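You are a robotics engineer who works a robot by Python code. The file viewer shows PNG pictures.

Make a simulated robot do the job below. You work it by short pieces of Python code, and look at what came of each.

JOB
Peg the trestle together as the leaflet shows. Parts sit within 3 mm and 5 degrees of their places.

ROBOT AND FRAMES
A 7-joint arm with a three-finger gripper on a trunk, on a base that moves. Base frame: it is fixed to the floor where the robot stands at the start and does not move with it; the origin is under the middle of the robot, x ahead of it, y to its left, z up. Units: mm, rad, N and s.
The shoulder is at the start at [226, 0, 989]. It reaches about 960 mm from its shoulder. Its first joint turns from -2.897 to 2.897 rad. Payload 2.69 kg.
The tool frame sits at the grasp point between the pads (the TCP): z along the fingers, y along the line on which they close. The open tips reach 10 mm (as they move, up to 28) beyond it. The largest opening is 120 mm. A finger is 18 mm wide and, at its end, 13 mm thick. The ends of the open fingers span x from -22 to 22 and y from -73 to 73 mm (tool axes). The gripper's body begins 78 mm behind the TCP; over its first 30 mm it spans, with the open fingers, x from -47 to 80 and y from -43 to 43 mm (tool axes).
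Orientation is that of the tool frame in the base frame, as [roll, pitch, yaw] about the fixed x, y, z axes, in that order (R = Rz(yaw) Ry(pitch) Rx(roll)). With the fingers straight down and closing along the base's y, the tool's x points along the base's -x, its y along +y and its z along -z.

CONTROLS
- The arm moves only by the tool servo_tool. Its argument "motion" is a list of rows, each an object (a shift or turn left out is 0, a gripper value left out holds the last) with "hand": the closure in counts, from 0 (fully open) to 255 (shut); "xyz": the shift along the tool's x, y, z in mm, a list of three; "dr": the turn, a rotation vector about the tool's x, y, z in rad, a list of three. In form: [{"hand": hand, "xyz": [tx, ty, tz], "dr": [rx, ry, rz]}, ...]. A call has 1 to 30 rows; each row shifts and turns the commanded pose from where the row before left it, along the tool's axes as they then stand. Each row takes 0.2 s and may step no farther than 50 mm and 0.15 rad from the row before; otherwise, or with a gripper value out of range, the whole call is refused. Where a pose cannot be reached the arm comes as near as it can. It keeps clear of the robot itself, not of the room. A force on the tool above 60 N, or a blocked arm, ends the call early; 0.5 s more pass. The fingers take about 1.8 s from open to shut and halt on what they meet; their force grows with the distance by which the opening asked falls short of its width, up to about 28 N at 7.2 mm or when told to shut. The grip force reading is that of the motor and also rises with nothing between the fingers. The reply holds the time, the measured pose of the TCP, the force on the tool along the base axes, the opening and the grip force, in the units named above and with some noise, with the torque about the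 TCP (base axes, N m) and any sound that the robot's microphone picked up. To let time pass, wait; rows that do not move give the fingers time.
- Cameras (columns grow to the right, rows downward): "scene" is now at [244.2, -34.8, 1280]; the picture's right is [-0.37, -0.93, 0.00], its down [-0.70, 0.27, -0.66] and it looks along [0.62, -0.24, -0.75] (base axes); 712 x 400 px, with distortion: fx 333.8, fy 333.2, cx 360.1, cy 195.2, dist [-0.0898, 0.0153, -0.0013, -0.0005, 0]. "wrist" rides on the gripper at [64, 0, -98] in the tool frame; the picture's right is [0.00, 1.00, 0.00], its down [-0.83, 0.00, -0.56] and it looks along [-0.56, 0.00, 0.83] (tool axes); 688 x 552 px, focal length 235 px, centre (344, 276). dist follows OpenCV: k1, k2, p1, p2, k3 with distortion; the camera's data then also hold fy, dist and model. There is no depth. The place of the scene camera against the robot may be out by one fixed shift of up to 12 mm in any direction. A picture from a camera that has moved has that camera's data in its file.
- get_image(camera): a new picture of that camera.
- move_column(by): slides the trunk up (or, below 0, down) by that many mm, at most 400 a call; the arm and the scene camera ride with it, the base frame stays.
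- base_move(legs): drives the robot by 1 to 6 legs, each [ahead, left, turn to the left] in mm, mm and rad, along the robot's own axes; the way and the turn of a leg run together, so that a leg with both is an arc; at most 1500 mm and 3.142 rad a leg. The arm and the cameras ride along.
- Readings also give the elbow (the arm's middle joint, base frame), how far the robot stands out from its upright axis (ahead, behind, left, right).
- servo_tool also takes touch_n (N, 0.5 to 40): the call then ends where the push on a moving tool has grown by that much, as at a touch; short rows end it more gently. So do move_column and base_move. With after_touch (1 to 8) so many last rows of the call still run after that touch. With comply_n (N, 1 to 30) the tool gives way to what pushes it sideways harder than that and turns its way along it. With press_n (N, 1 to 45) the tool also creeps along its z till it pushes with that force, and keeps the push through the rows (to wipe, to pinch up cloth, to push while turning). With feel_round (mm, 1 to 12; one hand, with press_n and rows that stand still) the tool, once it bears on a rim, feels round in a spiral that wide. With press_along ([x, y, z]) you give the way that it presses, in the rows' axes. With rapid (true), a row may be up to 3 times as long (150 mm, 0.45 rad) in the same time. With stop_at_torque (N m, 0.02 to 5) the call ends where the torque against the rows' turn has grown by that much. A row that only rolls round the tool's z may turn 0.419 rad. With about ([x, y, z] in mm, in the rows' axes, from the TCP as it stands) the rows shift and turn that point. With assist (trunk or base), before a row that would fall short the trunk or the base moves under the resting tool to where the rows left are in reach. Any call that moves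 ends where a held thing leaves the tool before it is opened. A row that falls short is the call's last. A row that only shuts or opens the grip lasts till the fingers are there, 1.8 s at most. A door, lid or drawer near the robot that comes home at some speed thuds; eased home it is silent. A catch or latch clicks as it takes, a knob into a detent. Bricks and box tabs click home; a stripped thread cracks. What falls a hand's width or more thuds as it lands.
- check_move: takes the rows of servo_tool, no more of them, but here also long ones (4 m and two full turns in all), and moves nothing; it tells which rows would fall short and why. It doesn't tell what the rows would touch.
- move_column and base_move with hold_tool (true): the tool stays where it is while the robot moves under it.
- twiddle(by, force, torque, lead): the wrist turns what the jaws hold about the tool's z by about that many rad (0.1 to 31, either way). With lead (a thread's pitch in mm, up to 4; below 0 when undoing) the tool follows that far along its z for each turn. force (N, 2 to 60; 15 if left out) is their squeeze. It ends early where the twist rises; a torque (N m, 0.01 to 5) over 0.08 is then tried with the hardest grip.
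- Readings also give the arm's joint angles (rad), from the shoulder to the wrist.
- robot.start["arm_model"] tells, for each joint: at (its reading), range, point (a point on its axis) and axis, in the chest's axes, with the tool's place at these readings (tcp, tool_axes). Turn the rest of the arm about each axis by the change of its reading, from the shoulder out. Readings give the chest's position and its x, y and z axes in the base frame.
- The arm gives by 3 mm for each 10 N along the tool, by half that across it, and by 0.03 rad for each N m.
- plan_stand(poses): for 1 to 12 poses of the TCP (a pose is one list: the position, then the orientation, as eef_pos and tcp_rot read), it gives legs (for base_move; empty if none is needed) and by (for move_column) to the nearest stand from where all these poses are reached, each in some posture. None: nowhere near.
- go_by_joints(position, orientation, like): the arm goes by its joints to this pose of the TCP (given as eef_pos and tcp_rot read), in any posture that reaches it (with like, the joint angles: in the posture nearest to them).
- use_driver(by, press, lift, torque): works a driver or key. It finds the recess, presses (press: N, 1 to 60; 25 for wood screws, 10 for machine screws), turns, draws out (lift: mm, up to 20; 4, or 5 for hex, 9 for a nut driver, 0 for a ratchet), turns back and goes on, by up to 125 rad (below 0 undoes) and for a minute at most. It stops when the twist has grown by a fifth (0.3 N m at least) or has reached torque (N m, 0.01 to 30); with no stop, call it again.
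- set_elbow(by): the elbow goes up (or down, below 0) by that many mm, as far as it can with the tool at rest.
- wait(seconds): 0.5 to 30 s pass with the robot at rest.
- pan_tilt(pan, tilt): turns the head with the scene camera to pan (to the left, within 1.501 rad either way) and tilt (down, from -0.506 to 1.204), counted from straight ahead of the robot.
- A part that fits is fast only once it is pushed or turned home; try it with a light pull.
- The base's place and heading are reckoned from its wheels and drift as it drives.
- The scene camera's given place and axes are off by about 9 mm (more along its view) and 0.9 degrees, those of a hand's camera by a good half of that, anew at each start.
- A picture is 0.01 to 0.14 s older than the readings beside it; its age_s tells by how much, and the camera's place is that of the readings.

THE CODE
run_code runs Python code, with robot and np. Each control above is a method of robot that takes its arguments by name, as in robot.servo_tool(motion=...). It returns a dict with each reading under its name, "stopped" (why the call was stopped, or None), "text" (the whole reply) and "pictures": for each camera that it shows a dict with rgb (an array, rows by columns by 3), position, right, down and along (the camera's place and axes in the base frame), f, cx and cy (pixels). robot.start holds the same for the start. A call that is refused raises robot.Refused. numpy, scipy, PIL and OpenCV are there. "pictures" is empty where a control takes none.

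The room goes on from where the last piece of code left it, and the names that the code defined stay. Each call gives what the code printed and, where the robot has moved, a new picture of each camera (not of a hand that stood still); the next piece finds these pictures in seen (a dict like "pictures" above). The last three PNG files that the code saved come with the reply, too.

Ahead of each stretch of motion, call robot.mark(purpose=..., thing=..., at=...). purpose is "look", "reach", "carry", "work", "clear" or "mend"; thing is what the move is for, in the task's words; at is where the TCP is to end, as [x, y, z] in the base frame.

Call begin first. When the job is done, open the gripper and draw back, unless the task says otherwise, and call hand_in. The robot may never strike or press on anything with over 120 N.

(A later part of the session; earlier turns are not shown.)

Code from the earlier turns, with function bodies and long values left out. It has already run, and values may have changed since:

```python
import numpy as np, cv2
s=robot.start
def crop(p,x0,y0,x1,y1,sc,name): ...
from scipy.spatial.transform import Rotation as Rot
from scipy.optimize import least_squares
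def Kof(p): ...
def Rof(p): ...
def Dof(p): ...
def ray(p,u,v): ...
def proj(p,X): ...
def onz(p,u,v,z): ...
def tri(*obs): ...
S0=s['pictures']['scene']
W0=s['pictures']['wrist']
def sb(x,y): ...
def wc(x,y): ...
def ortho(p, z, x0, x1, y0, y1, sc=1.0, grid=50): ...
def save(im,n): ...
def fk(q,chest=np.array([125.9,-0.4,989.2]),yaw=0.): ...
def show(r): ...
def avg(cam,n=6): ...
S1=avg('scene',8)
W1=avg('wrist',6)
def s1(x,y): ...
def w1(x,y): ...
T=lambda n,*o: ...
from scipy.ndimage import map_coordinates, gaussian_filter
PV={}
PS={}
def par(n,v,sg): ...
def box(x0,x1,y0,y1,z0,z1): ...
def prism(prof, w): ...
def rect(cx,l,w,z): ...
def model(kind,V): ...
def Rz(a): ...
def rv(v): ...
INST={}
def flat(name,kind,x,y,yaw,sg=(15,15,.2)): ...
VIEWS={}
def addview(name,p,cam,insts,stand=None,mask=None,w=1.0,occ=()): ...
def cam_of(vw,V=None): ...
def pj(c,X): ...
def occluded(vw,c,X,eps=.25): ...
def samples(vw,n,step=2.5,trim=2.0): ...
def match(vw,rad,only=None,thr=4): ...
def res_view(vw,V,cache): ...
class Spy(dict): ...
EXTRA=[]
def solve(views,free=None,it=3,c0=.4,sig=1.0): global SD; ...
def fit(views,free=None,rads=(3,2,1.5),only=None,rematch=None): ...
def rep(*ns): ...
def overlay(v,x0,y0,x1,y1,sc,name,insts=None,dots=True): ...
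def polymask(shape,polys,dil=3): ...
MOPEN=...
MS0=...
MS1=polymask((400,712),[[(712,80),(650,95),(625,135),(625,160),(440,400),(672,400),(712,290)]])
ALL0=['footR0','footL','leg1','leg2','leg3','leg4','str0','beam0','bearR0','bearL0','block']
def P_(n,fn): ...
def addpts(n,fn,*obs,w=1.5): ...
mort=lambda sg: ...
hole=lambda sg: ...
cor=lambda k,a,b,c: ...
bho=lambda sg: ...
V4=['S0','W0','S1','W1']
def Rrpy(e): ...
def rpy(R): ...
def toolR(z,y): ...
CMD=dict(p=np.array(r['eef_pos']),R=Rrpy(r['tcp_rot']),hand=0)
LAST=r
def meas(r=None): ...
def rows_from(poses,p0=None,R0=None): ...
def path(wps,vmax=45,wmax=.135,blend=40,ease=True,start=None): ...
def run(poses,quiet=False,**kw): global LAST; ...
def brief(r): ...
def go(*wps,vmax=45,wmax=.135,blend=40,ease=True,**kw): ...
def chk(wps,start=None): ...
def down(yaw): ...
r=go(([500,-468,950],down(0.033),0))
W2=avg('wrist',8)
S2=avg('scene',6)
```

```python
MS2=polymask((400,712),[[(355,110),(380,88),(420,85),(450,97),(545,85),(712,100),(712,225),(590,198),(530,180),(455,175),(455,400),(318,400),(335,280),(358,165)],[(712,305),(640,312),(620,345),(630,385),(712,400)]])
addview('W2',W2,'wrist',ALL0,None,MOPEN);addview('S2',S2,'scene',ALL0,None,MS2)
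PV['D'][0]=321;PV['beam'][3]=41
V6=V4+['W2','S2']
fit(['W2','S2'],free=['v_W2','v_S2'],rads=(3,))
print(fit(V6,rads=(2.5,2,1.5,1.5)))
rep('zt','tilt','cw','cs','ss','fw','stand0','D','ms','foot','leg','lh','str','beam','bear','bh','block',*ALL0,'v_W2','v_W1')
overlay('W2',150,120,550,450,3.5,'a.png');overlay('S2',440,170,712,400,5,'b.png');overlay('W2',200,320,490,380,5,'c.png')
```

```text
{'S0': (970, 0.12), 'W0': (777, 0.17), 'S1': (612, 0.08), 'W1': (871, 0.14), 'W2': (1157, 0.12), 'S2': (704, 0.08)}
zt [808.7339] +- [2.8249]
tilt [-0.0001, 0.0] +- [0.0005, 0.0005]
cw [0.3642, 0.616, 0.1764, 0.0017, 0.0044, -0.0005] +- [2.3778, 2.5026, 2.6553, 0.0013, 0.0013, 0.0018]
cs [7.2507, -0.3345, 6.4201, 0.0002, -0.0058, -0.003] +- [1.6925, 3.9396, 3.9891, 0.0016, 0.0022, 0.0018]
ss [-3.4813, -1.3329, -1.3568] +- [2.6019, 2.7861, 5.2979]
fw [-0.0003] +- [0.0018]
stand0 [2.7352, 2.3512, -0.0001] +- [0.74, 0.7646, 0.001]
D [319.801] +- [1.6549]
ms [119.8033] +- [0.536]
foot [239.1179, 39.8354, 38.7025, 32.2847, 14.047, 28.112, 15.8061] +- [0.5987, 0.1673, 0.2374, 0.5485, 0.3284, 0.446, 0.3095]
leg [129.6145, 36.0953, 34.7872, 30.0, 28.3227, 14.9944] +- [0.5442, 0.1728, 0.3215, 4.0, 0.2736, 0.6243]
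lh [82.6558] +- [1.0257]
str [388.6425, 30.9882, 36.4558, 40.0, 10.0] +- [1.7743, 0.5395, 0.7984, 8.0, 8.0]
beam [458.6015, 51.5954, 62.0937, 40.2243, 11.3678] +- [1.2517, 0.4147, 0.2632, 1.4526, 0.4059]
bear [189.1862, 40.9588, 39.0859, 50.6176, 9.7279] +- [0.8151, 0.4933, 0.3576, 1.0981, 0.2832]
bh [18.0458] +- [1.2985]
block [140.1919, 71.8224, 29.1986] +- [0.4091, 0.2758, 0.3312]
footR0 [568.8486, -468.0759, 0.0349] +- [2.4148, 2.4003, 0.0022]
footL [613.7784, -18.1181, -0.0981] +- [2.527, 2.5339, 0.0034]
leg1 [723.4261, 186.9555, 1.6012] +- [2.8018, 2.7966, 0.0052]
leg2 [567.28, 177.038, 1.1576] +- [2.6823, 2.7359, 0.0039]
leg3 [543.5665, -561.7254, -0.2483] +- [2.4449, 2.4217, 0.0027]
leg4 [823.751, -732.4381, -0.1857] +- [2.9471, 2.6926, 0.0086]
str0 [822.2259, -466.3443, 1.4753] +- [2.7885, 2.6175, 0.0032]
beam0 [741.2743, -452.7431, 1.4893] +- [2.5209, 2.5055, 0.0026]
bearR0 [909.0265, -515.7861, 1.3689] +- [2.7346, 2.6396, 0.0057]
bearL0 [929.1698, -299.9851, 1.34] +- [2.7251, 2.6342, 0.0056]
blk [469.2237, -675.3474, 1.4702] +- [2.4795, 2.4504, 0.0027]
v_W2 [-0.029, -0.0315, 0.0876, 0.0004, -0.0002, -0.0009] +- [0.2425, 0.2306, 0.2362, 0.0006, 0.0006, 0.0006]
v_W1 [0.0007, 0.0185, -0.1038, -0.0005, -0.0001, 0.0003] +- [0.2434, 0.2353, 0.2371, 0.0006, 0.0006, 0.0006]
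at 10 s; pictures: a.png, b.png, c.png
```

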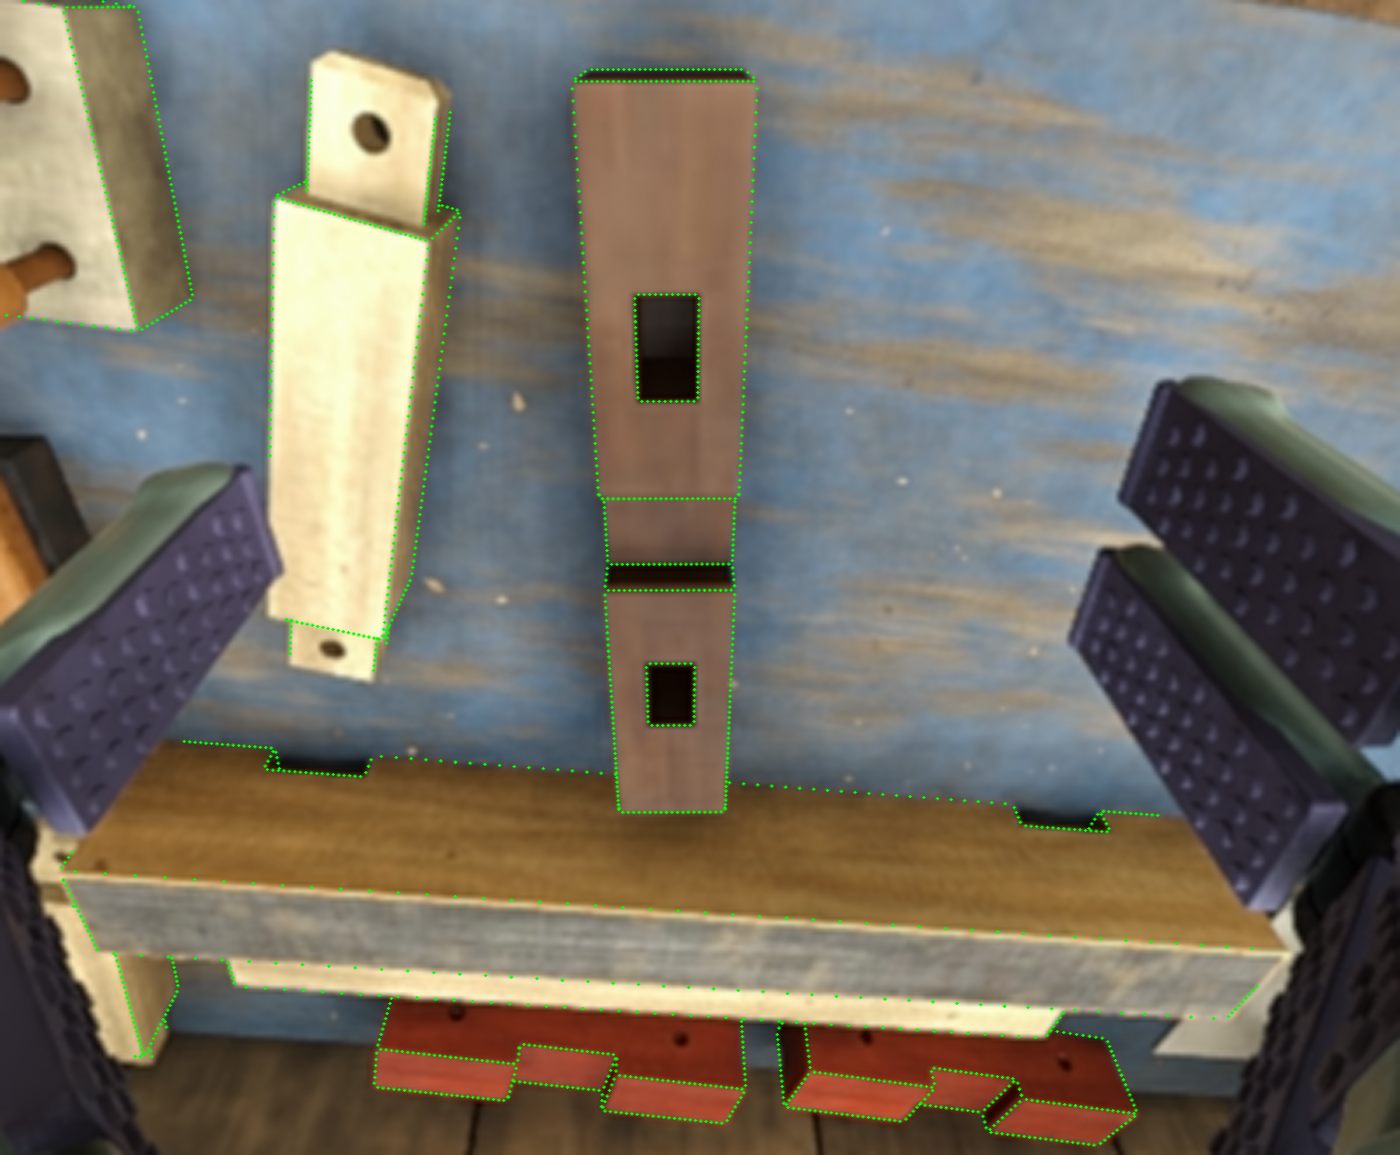

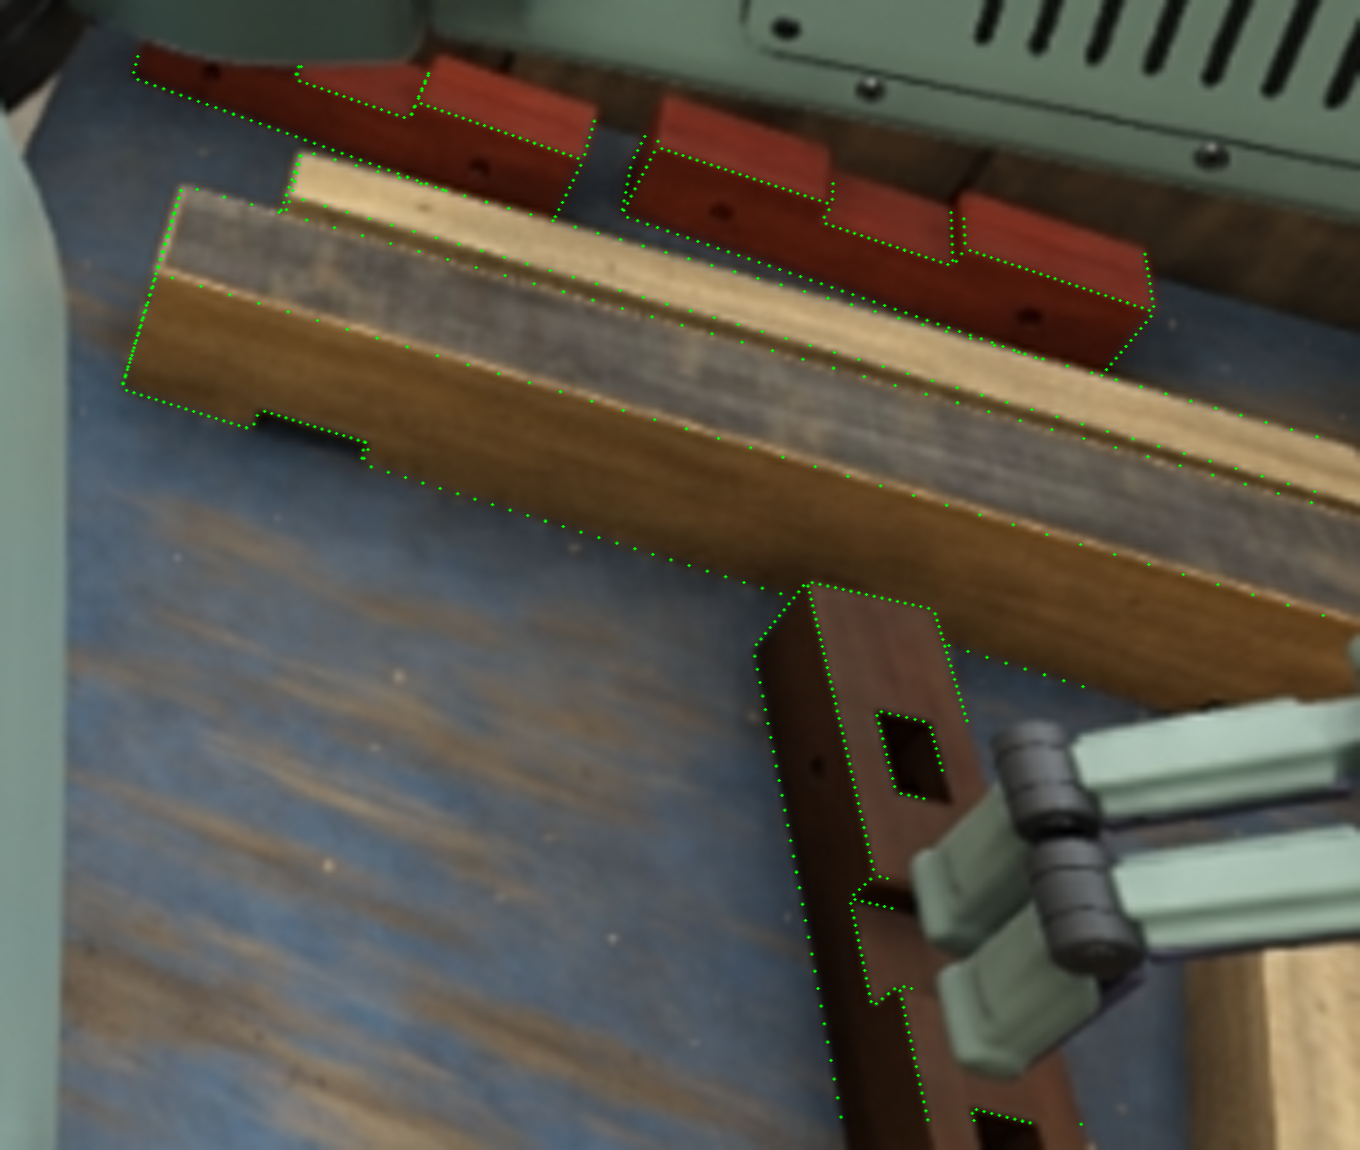

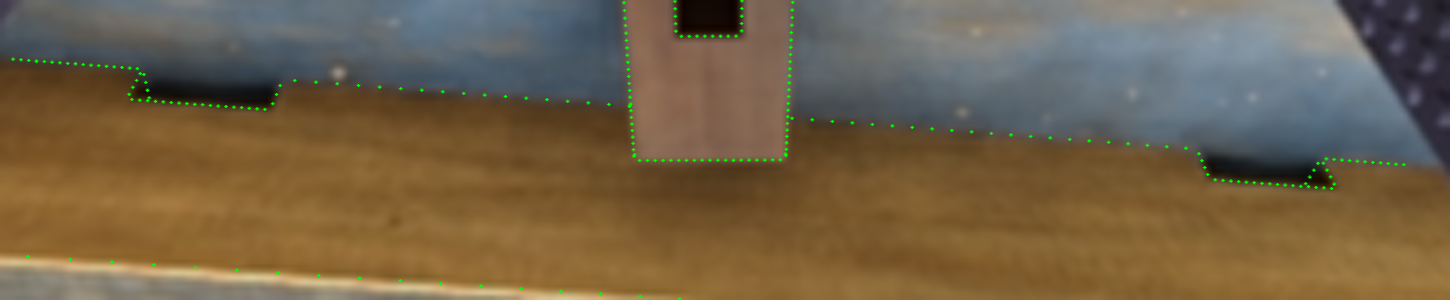

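```python
PAIRS=[(W0,s),(W2,LAST)]
def snap(name,insts,mask=None,n=8,occ=()):
    p=avg('wrist',n);PAIRS.append((p,LAST));addview(name,p,'wrist',insts,None,mask,occ=occ);VIEWS[name]['r']=LAST;return p
r=go(([569,-468,888],down(0.035),95))
W3=snap('W3',ALL0)
save(cv2.resize(W3['rgb'],None,fx=2,fy=2,interpolation=cv2.INTER_CUBIC),'a.png')
for p,q in PAIRS:
    t,R=meas(q);print(R.T@(p['position']-t),Rot.from_matrix(R.T@Rof(p)).as_rotvec())
```

```text
t 11.1 pos [565.7, -466.5, 886.1] dpos [-3.3  1.5 -1.9] drot(mrad) [-0.7  2.  -2.4] F [0.5, 0.5, 0.0] T [0.02, -0.02, 0.0] grip 74.8 0.0
    q [-0.396, 1.791, 1.337, 2.056, 1.265, 1.669, 1.405] elbow [579.6, -110.6, 1075.9] chest z 988.4
    >> ["joints allow a turn about the tool's z of: [1.571, -4.538]"]
[ 63.6     0.321 -98.8  ] [-0.461 -0.463  1.516]
[ 63.627  -0.022 -99.51 ] [-0.463 -0.46   1.521]
[ 62.817   0.382 -98.975] [-0.464 -0.46   1.514]
at 11 s; pictures: scene, wrist, a.png
```

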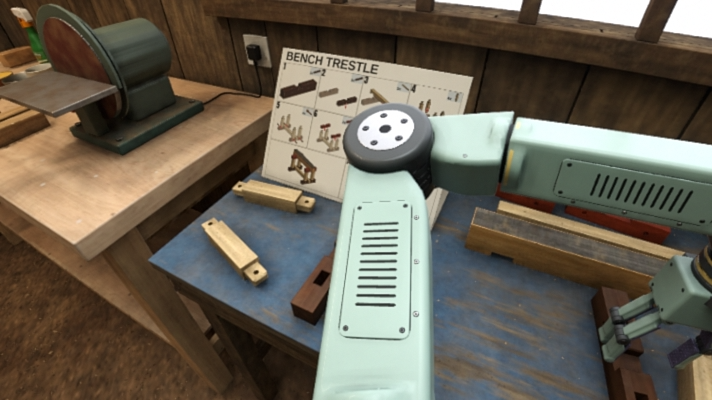

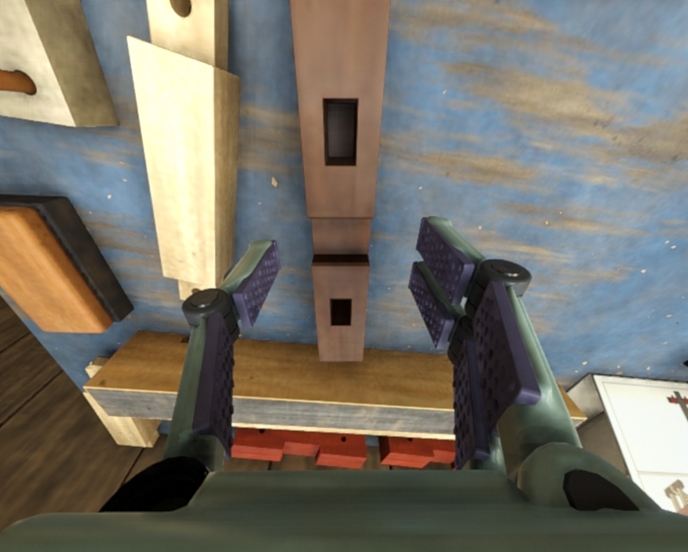

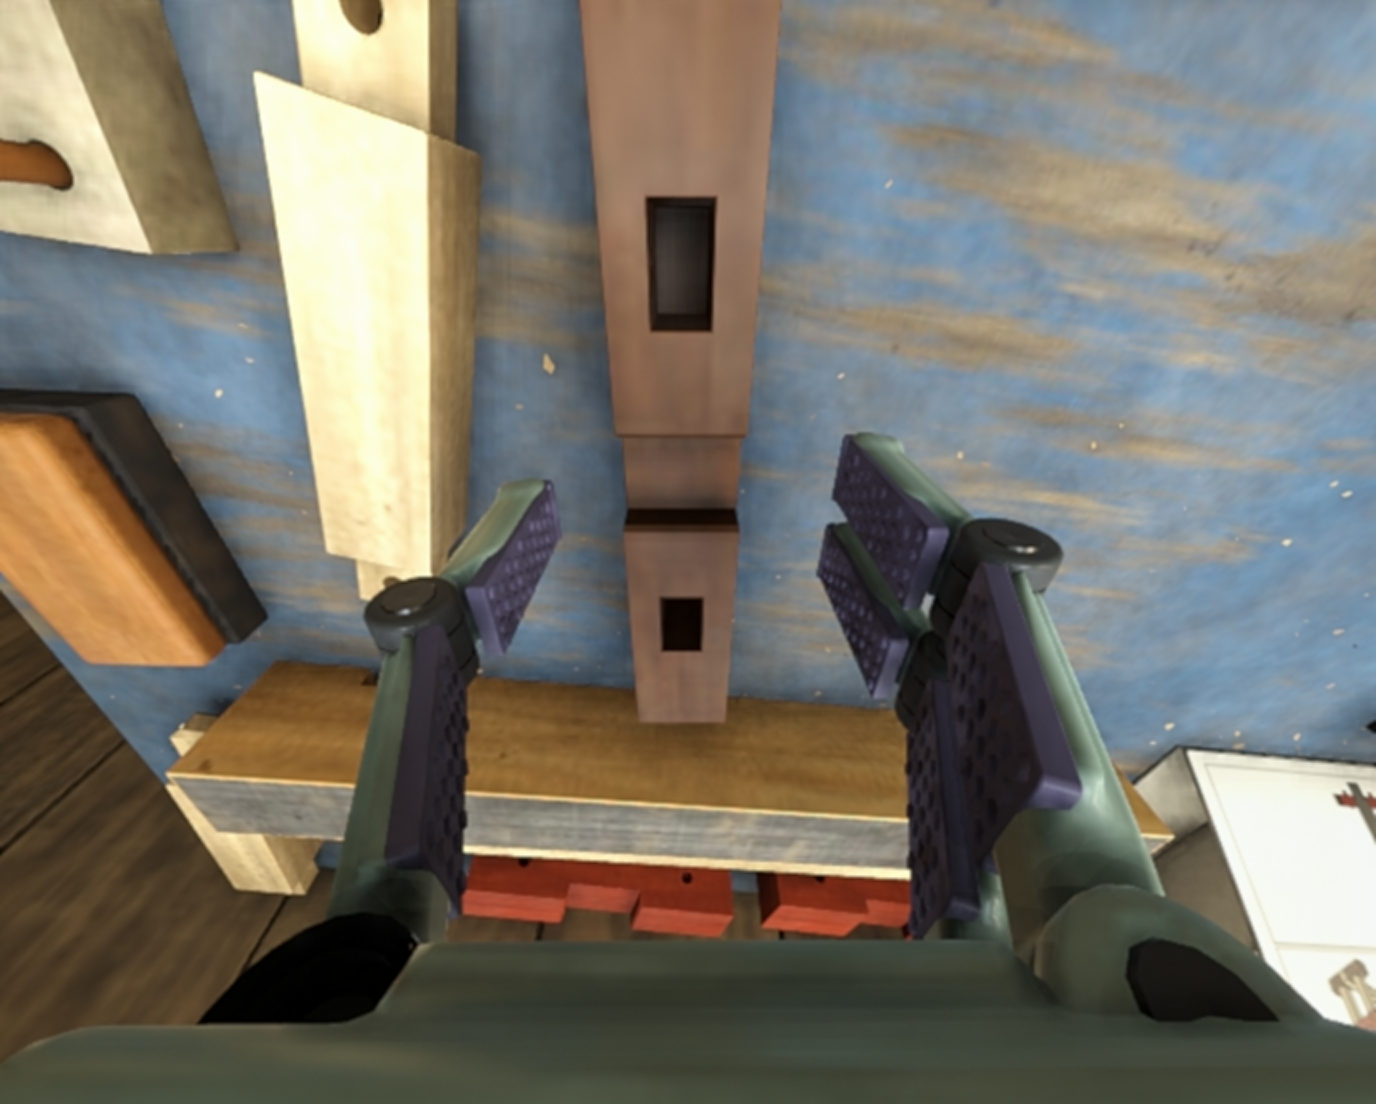

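```python
def M2(polys,dil=3): return polymask((552,688),[np.array(P)/2 for P in polys],dil)
BODY=[(0,1075),(40,1032),(200,1022),(240,965),(330,915),(420,940),(1000,938),(1100,885),(1165,895),(1290,1015),(1376,1030),(1376,1104),(0,1104)]
M95=M2([BODY,[(552,478),(563,538),(505,655),(480,655),(468,690),(463,915),(450,945),(325,920),(385,655),(363,612),(395,580),(440,572),(497,483)],[(843,435),(897,435),(970,518),(1040,525),(1063,550),(1050,590),(1170,900),(1000,945),(908,945),(905,730),(895,700),(872,698),(815,572),(828,523),(842,520),(832,497)]])
VIEWS['W3']['mask']=M95
par('D',320,.3);PS['ms']=(np.array([120.]),np.array([.2]));PS['foot'][0][0]=240;PS['foot'][1][0]=.3
for k,v in [('str',390),('beam',460),('bear',190),('leg',130)]: PS[k][0][0]=v;PS[k][1][0]=1.
V7=V6+['W3']
fit(['W3'],free=['v_W3'],rads=(3,))
print(fit(V7,rads=(2.5,2,1.5,1.5)))
rep('zt','tilt','cw','cs','ss','fw','stand0','D','ms','foot','leg','lh','str','beam','bear','bh','block',*ALL0,'v_W3','v_W2','v_W1')
overlay('W3',100,0,500,400,3.3,'a.png');crop(W3,300,80,384,184,10,'b.png')
```

```text
{'S0': (966, 0.14), 'W0': (780, 0.19), 'S1': (614, 0.09), 'W1': (870, 0.16), 'W2': (1160, 0.13), 'S2': (704, 0.09), 'W3': (1109, 0.15)}
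zt [808.0135] +- [2.7885]
tilt [0.0, 0.0001] +- [0.0005, 0.0005]
cw [-0.0896, 0.1715, 0.0845, 0.0013, 0.0063, -0.0013] +- [2.3483, 2.4971, 2.6525, 0.001, 0.001, 0.0015]
cs [7.2517, -0.8588, 5.911, -0.0005, -0.0067, -0.0033] +- [1.6754, 3.9352, 3.9728, 0.0015, 0.002, 0.0017]
ss [-4.3582, 0.1906, -0.4517] +- [2.5563, 2.7484, 5.289]
fw [0.0001] +- [0.0016]
stand0 [2.1744, 2.2433, 0.0004] +- [0.6917, 0.7383, 0.0009]
D [320.0053] +- [0.2934]
ms [120.0132] +- [0.1642]
foot [239.8549, 39.9188, 38.9788, 34.2935, 14.7558, 28.79, 16.4802] +- [0.2322, 0.1096, 0.2058, 0.2367, 0.342, 0.201, 0.1357]
leg [129.9827, 36.0574, 34.7894, 30.0, 28.2572, 15.1802] +- [0.2982, 0.1104, 0.2079, 4.0, 0.1386, 0.2748]
lh [82.974] +- [1.0102]
str [390.1077, 31.0891, 36.1023, 40.0, 10.0] +- [0.8469, 0.5238, 0.5767, 8.0, 8.0]
beam [459.4789, 51.2084, 62.6241, 40.1823, 11.5115] +- [0.6599, 0.3586, 0.1941, 1.3117, 0.3797]
bear [189.9858, 41.2267, 39.1171, 51.2346, 9.854] +- [0.5497, 0.4026, 0.3056, 0.7627, 0.1972]
bh [18.074] +- [1.2903]
block [140.1856, 71.9315, 29.468] +- [0.3482, 0.1803, 0.1662]
footR0 [568.9582, -467.4433, 0.0371] +- [2.3753, 2.3662, 0.0018]
footL [613.7044, -15.49, -0.0968] +- [2.4114, 2.4224, 0.0032]
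leg1 [723.7654, 190.4914, 1.6019] +- [2.6016, 2.5698, 0.0051]
leg2 [567.0185, 180.4557, 1.1587] +- [2.5423, 2.5292, 0.0038]
leg3 [544.0009, -561.5023, -0.2455] +- [2.4116, 2.3737, 0.0019]
leg4 [825.5065, -732.286, -0.1817] +- [2.7211, 2.5447, 0.0051]
str0 [823.9704, -465.1547, 1.4757] +- [2.5593, 2.5325, 0.0029]
beam0 [741.6886, -451.6828, 1.4903] +- [2.4092, 2.439, 0.0022]
bearR0 [910.5206, -514.6652, 1.3688] +- [2.5336, 2.5285, 0.0048]
bearL0 [930.7043, -298.1859, 1.3412] +- [2.4813, 2.5381, 0.005]
blk [469.4925, -675.2609, 1.4717] +- [2.4582, 2.3837, 0.0024]
v_W3 [-0.3855, -0.3051, 0.1697, 0.0005, 0.0003, 0.0005] +- [0.202, 0.1927, 0.2006, 0.0005, 0.0006, 0.0006]
v_W2 [0.4225, 0.1706, -0.0293, 0.0004, -0.0, -0.0012] +- [0.1789, 0.1891, 0.1789, 0.0005, 0.0005, 0.0005]
v_W1 [-0.0683, 0.0806, -0.1025, -0.0007, -0.0004, 0.0002] +- [0.2325, 0.2228, 0.2333, 0.0005, 0.0006, 0.0006]
at 11 s; pictures: a.png, b.png
```

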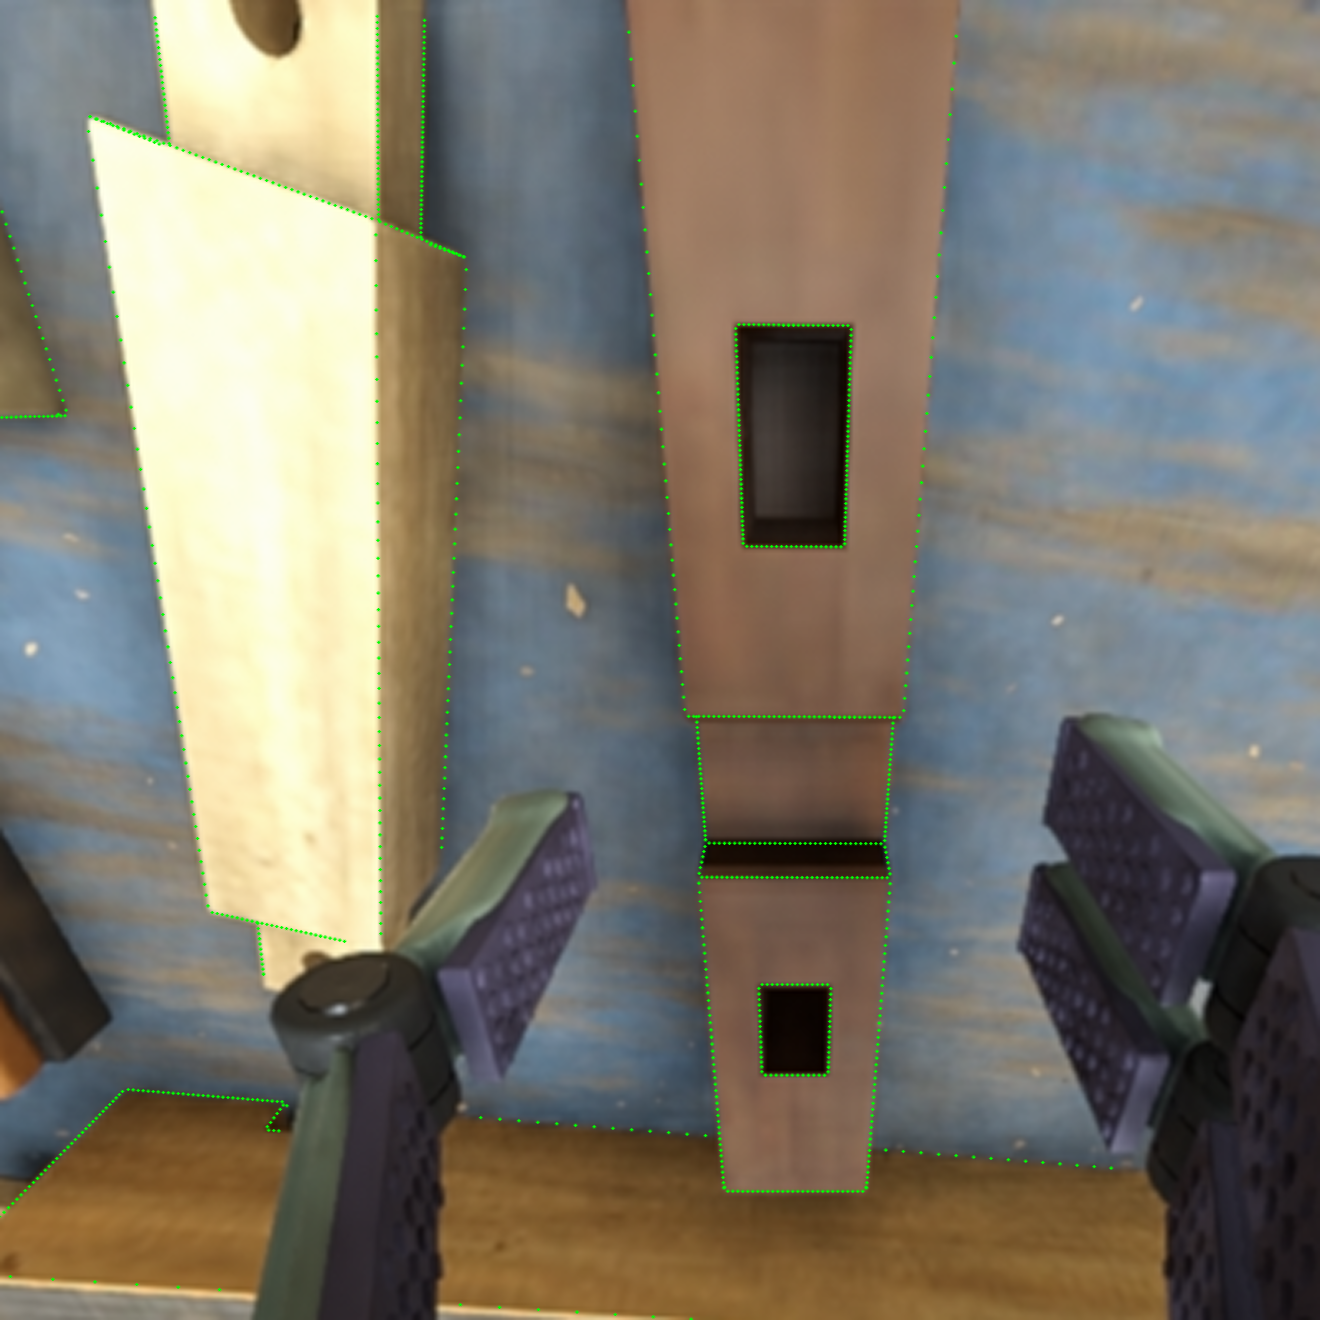

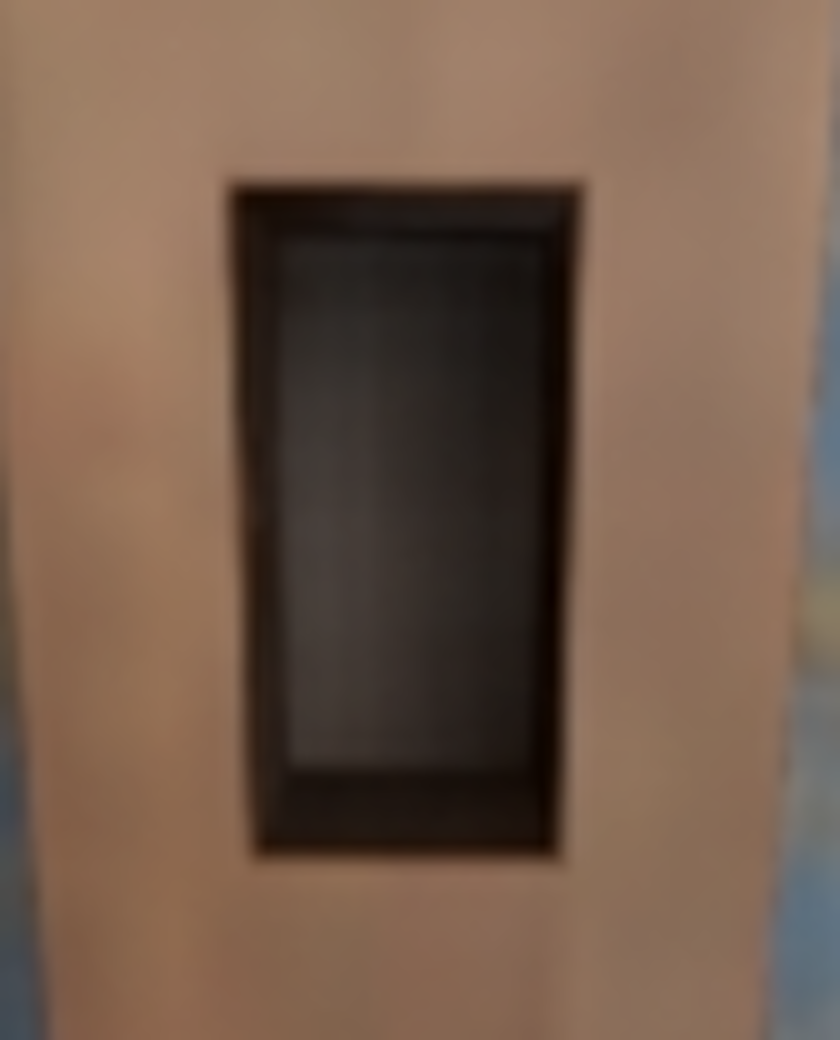

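```python
crop(W2,140,240,260,370,9,'a.png');crop(W2,440,215,590,390,7,'b.png');crop(W3,215,205,485,360,5,'c.png')
```

```text
at 11 s; pictures: a.png, b.png, c.png
```

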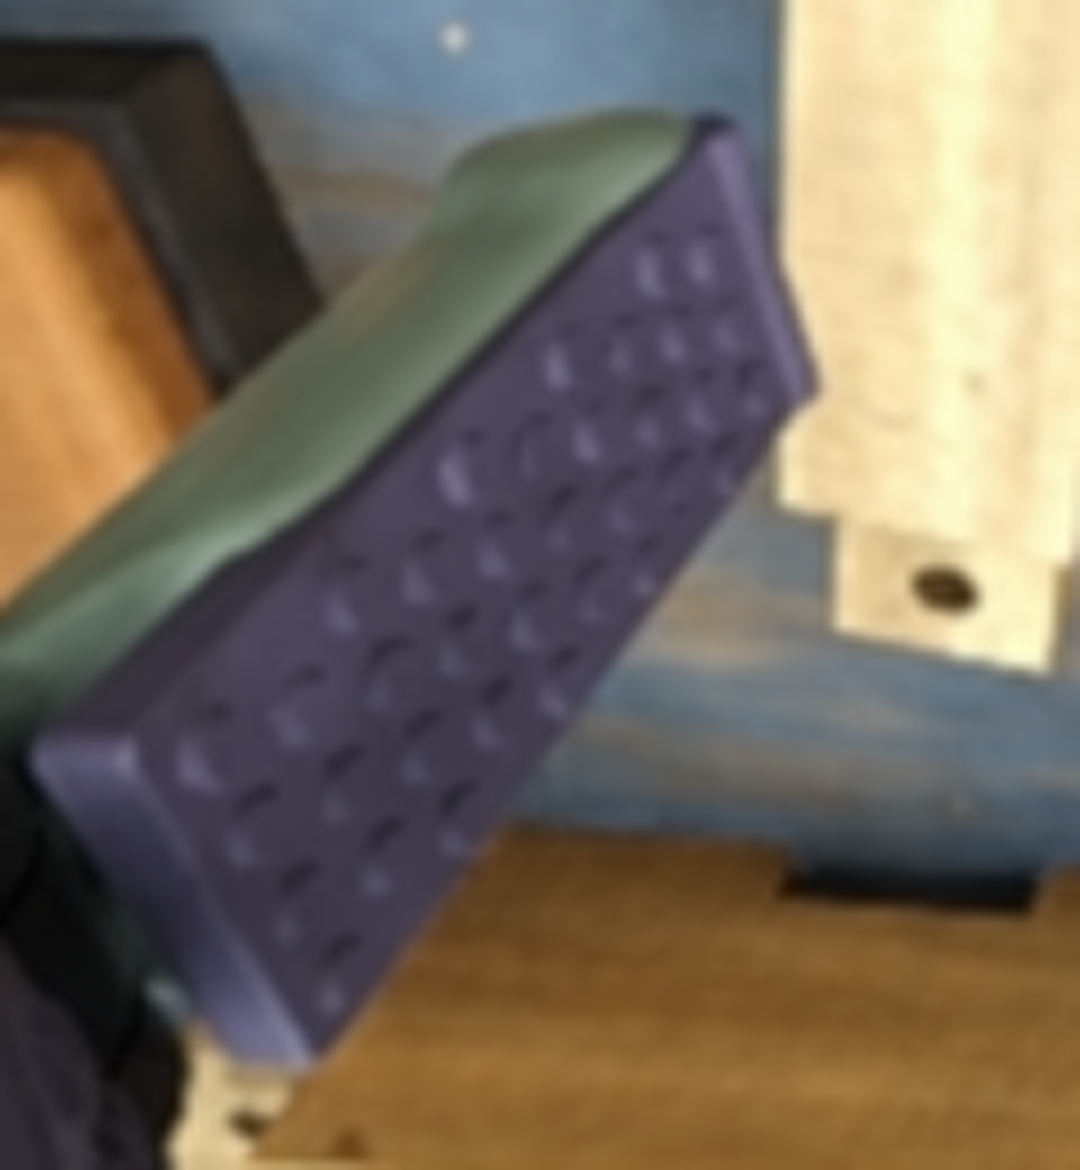

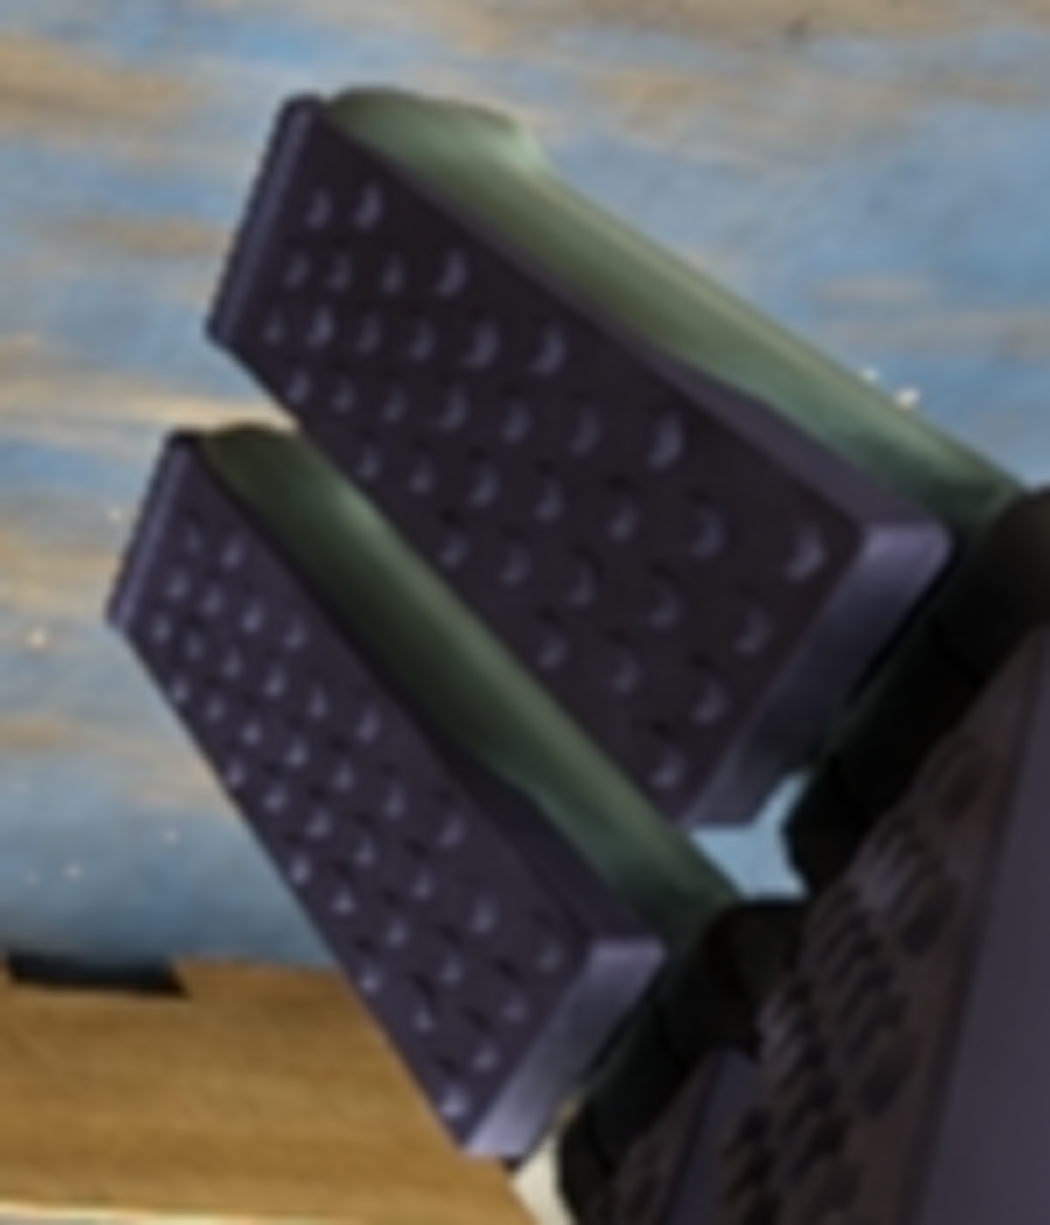

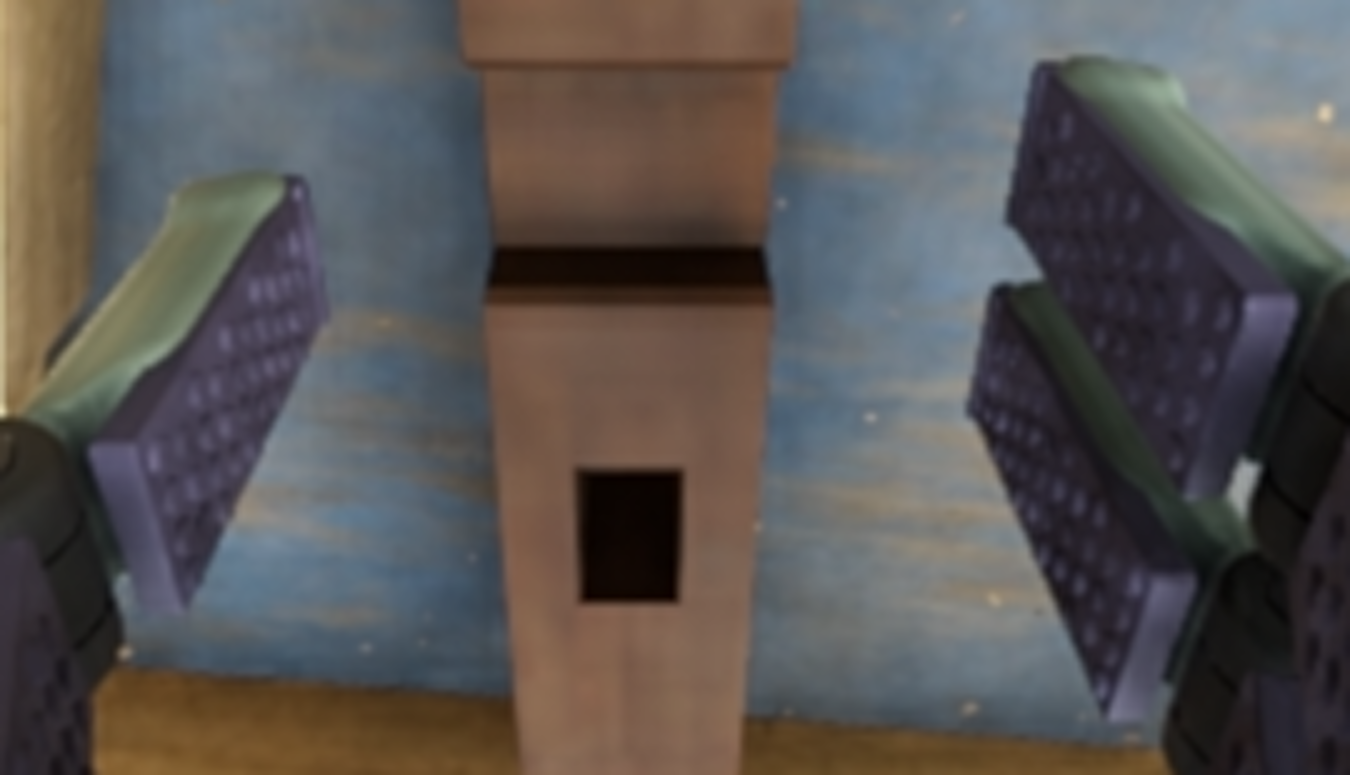

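```python
# given camera in the tool frame (mean of readings)
def mount():
    ts=[];rs=[]
    for p,q in PAIRS:
        t,R=meas(q);ts.append(R.T@(p['position']-t));rs.append(R.T@Rof(p))
    return np.mean(ts,0),Rot.from_matrix(rs).mean().as_matrix()
tm,Rm=mount();print(tm);print(Rm.T)
cp=lambda x0,y0,sc:(lambda x,y:np.array([x0+(x+.5)/sc-.5,y0+(y+.5)/sc-.5]))
A_,B_,C_=cp(140,240,9),cp(440,215,7),cp(215,205,5)
# (pixel, x, side, opening index, tip/base)
PADS=[(A_(735,120),'t',1,-1,0,0),(A_(822,392),'t',-1,-1,0,0),(A_(130,738),'t',1,-1,0,1),(A_(312,1066),'t',-1,-1,0,1),
(B_(290,95),'o',1,1,0,0),(B_(205,335),'i',1,1,0,0),(B_(172,432),'i',-1,1,0,0),(B_(104,618),'o',-1,1,0,0),(B_(865,525),'o',1,1,0,1),(B_(682,826),'i',1,1,0,1),(B_(592,940),'i',-1,1,0,1),(B_(463,1156),'o',-1,1,0,1),
(C_(304,175),'t',1,-1,1,0),(C_(331,318),'t',-1,-1,1,0),(C_(134,443),'t',1,-1,1,1),(C_(184,614),'t',-1,-1,1,1),
(C_(1036,61),'o',1,1,1,0),(C_(1005,222),'i',1,1,1,0),(C_(992,284),'i',-1,1,1,0),(C_(965,413),'o',-1,1,1,0),(C_(1246,294),'o',1,1,1,1),(C_(1148,572),'i',-1,1,1,1),(C_(1107,722),'o',-1,1,1,1)]
def padres(x):
    t=tm+x[:3];R=Rm@rv(PV['cw'][3:]+x[3:6]);w,c,z0,z1,ln,dy=x[6:12];out=[]
    for uv,k,sx,sy,oi,b in PADS:
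        X=np.array([sx*{'t':w/2,'o':c+w/2,'i':c-w/2}[k],sy*([120.1,74.8][oi]/2+dy),[z0,z1][oi]-b*ln])
        Xc=(X-t)@R;out+=list(234.7*Xc[:2]/Xc[2]+[344,276]-uv)
    return np.r_[out,x[3:6]/.002*.5,dy/.5*.5,(z0-10)/1*.5]
o=least_squares(padres,np.r_[np.zeros(6),18,13,10,22,38,0]);print(o.x,np.std(o.fun),np.sqrt(np.diag(np.linalg.inv(o.jac.T@o.jac)))*.5)
print('cam in tool',tm+o.x[:3],'cw equiv',Rm.T@o.x[:3])
```

```text
[ 63.348   0.227 -99.095]
[[ 0.004  1.     0.   ]
 [-0.831  0.003 -0.556]
 [-0.556  0.002  0.831]]
[-1.929 -2.676  7.482  0.011  0.001  0.001 17.696 12.975 10.    24.731 47.572  1.179] 0.9290810388778556 [0.278 0.203 1.103 0.001 0.002 0.001 0.127 0.088 1.    1.016 0.256 0.225]
cam in tool [ 61.419  -2.448 -91.613] cw equiv [-2.683 -2.569  7.284]
at 11 s; pictures: none, as the robot has not moved
```

```python
def padres(x):
    t=tm+x[:3];R=Rm@rv(PV['cw'][3:]+x[3:6]);w,c,z0,z1,ln,dy,tl0,tl1,wb=x[6:15];out=[]
    for uv,k,sx,sy,oi,b in PADS:
        ww=w+b*wb
        X=np.array([sx*{'t':ww/2,'o':c+ww/2,'i':c-ww/2}[k],sy*([120.1,74.8][oi]/2+dy+b*[tl0,tl1][oi]),[z0,z1][oi]-b*ln])
        Xc=(X-t)@R;out+=list(234.7*Xc[:2]/Xc[2]+[344,276]-uv)
    return np.r_[out,x[3:6]/.002*.5,dy/.5*.5,(z0-10)/1*.5,(c-13)/.3*.5]
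o=least_squares(padres,np.r_[np.zeros(6),18,13,10,22,38,0,0,0,0]);print(o.x,np.std(o.fun));print(np.sqrt(np.diag(np.linalg.inv(o.jac.T@o.jac)))*.5)
print('cam in tool',tm+o.x[:3],'cw equiv',Rm.T@o.x[:3]);print(o.fun[:46].reshape(-1,2).T)
```

```text
[-1.101 -2.381  9.092  0.002 -0.001  0.001 17.928 13.049 10.    24.743 46.044  0.248  1.52   1.587 -0.339] 0.40245743877009205
[0.394 0.208 1.15  0.002 0.002 0.001 0.196 0.097 1.    1.016 0.299 0.284 0.174 0.146 0.215]
cam in tool [ 62.247  -2.154 -90.003] cw equiv [-2.385 -4.151  8.162]
[[-0.287 -0.201 -0.834  0.77  -0.244 -0.054 -0.134  0.226  0.706 -1.131  0.567 -0.444  0.284 -0.297  0.281  0.336 -0.195 -0.233 -0.166  0.239  0.173  0.957
  -0.577]
 [-0.237  0.092  0.201 -0.547 -0.046 -0.003 -0.092  0.201  0.274 -0.103  0.61  -0.635  0.177  0.255  0.053 -0.181 -0.158 -0.39   0.192 -0.012  0.142  0.533
  -0.502]]
at 11 s; pictures: none, as the robot has not moved
```

```python
par('cwz',[0],1)
def padprior(V):
    d=Rm@V['cw'][:3];return (d-np.array([-1.1,-2.3,8.3]))/np.array([.7,.4,1.5])
PS['cw'][1][:3]=20;EXTRA.append(padprior)
for n in PS:
    if n.startswith('v_'): PS[n][1][:]=[.35,.35,.35,.0015,.0015,.0015]
_add=addview
def addview(name,*a,**k):
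    _add(name,*a,**k);PS['v_'+name][1][:]=[.35,.35,.35,.0015,.0015,.0015]
print(solve(V7,it=5,c0=1));print(fit(V7,rads=(2,1.5)))
rep('zt','cw','cs','ss','foot','footR0','footL','v_W3','v_W2','v_W1')
def tool_of(v):
    """tool pose at a wrist view, with the view's fitted correction"""
    vw=VIEWS[v];p=vw['p'];R=Rof(p);c=PV['v_'+v];t=p['position']+R@c[:3];R=R@rv(c[3:]);Rt=R@Rm.T;return t-Rt@tm,Rt
print(tool_of('W3'),meas())
```

```text
{'S0': (966, 0.14), 'W0': (780, 0.18), 'S1': (614, 0.09), 'W1': (870, 0.16), 'W2': (1160, 0.13), 'S2': (704, 0.1), 'W3': (1109, 0.16)}
{'S0': (965, 0.13), 'W0': (777, 0.18), 'S1': (613, 0.09), 'W1': (871, 0.16), 'W2': (1161, 0.12), 'S2': (705, 0.09), 'W3': (1108, 0.15)}
zt [799.8616] +- [1.524]
cw [-2.2825, -3.4875, 7.1491, 0.0019, 0.0063, -0.0013] +- [0.3977, 0.9954, 1.2757, 0.0012, 0.0013, 0.0019]
cs [6.4964, 1.9681, 8.622, -0.0011, -0.0066, -0.0032] +- [1.8313, 3.9056, 4.0029, 0.0018, 0.0023, 0.002]
ss [-3.3303, -2.5719, -4.3456] +- [1.9721, 1.9711, 5.1817]
foot [239.8842, 39.9473, 38.9996, 34.2403, 14.8358, 28.8185, 16.4853] +- [0.2363, 0.11, 0.209, 0.2436, 0.3453, 0.2029, 0.137]
footR0 [569.7985, -469.6022, 0.0372] +- [0.7851, 0.5424, 0.0021]
footL [614.539, -17.5086, -0.0973] +- [1.3007, 0.9654, 0.0035]
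v_W3 [-0.4498, -0.376, 0.2282, 0.0006, 0.0006, 0.0007] +- [0.2723, 0.2537, 0.2673, 0.0008, 0.0009, 0.0009]
v_W2 [0.5037, 0.2287, -0.0254, 0.0006, -0.0002, -0.0015] +- [0.2376, 0.2523, 0.2368, 0.0009, 0.0009, 0.0009]
v_W1 [-0.091, 0.0707, -0.1557, -0.0008, -0.0006, 0.0] +- [0.3157, 0.3007, 0.3172, 0.0009, 0.0009, 0.0009]
(array([ 566.024, -466.481,  885.565]), array([[-0.999, -0.036, -0.002],
       [-0.036,  0.999,  0.001],
       [ 0.002,  0.001, -1.   ]])) (array([ 565.7, -466.5,  886.1]), array([[-0.999, -0.033, -0.002],
       [-0.033,  0.999, -0.001],
       [ 0.002, -0.001, -1.   ]]))
at 11 s; pictures: none, as the robot has not moved
```

```python
def sync(v=None):
    CMD['p'],CMD['R']=meas() if v is None else tool_of(v)
def hand(h,n=1): return run([(CMD['p'],CMD['R'],h)]*n)
sync('W3')
r=go(([569.8,-469.6,833],down(0.037),120),vmax=25)
W4=snap('W4',ALL0)
r=hand(255)
W5=snap('W5',ALL0)
```

```text
t 12.1 pos [573.2, -472.7, 832.9] dpos [ 3.4 -3.1 -0.1] drot(mrad) [-0.7  2.  -4.4] F [-0.1, 0.2, 0.3] T [-0.02, -0.02, -0.02] grip 63.6 0.0
    q [-0.387, 1.73, 1.443, 2.073, 1.368, 1.604, 1.405] elbow [585.7, -111.1, 1050.5] chest z 988.4
    >> ["joints allow a turn about the tool's z of: [1.571, -4.538]"]
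t 13.0 pos [573.1, -472.5, 832.9] dpos [ 3.3 -2.9 -0.1] drot(mrad) [ 0.5  2.  -4.4] F [-0.2, -0.3, 0.0] T [0.05, -0.01, 0.02] grip 40.0 27.5
    q [-0.387, 1.73, 1.445, 2.073, 1.368, 1.604, 1.403] elbow [585.7, -111.1, 1050.5] chest z 988.3
    >> ['mean force: [0.09, 0.33, -0.01]', "joints allow a turn about the tool's z of: [1.571, -4.538]"]
at 13 s; pictures: scene, wrist
```

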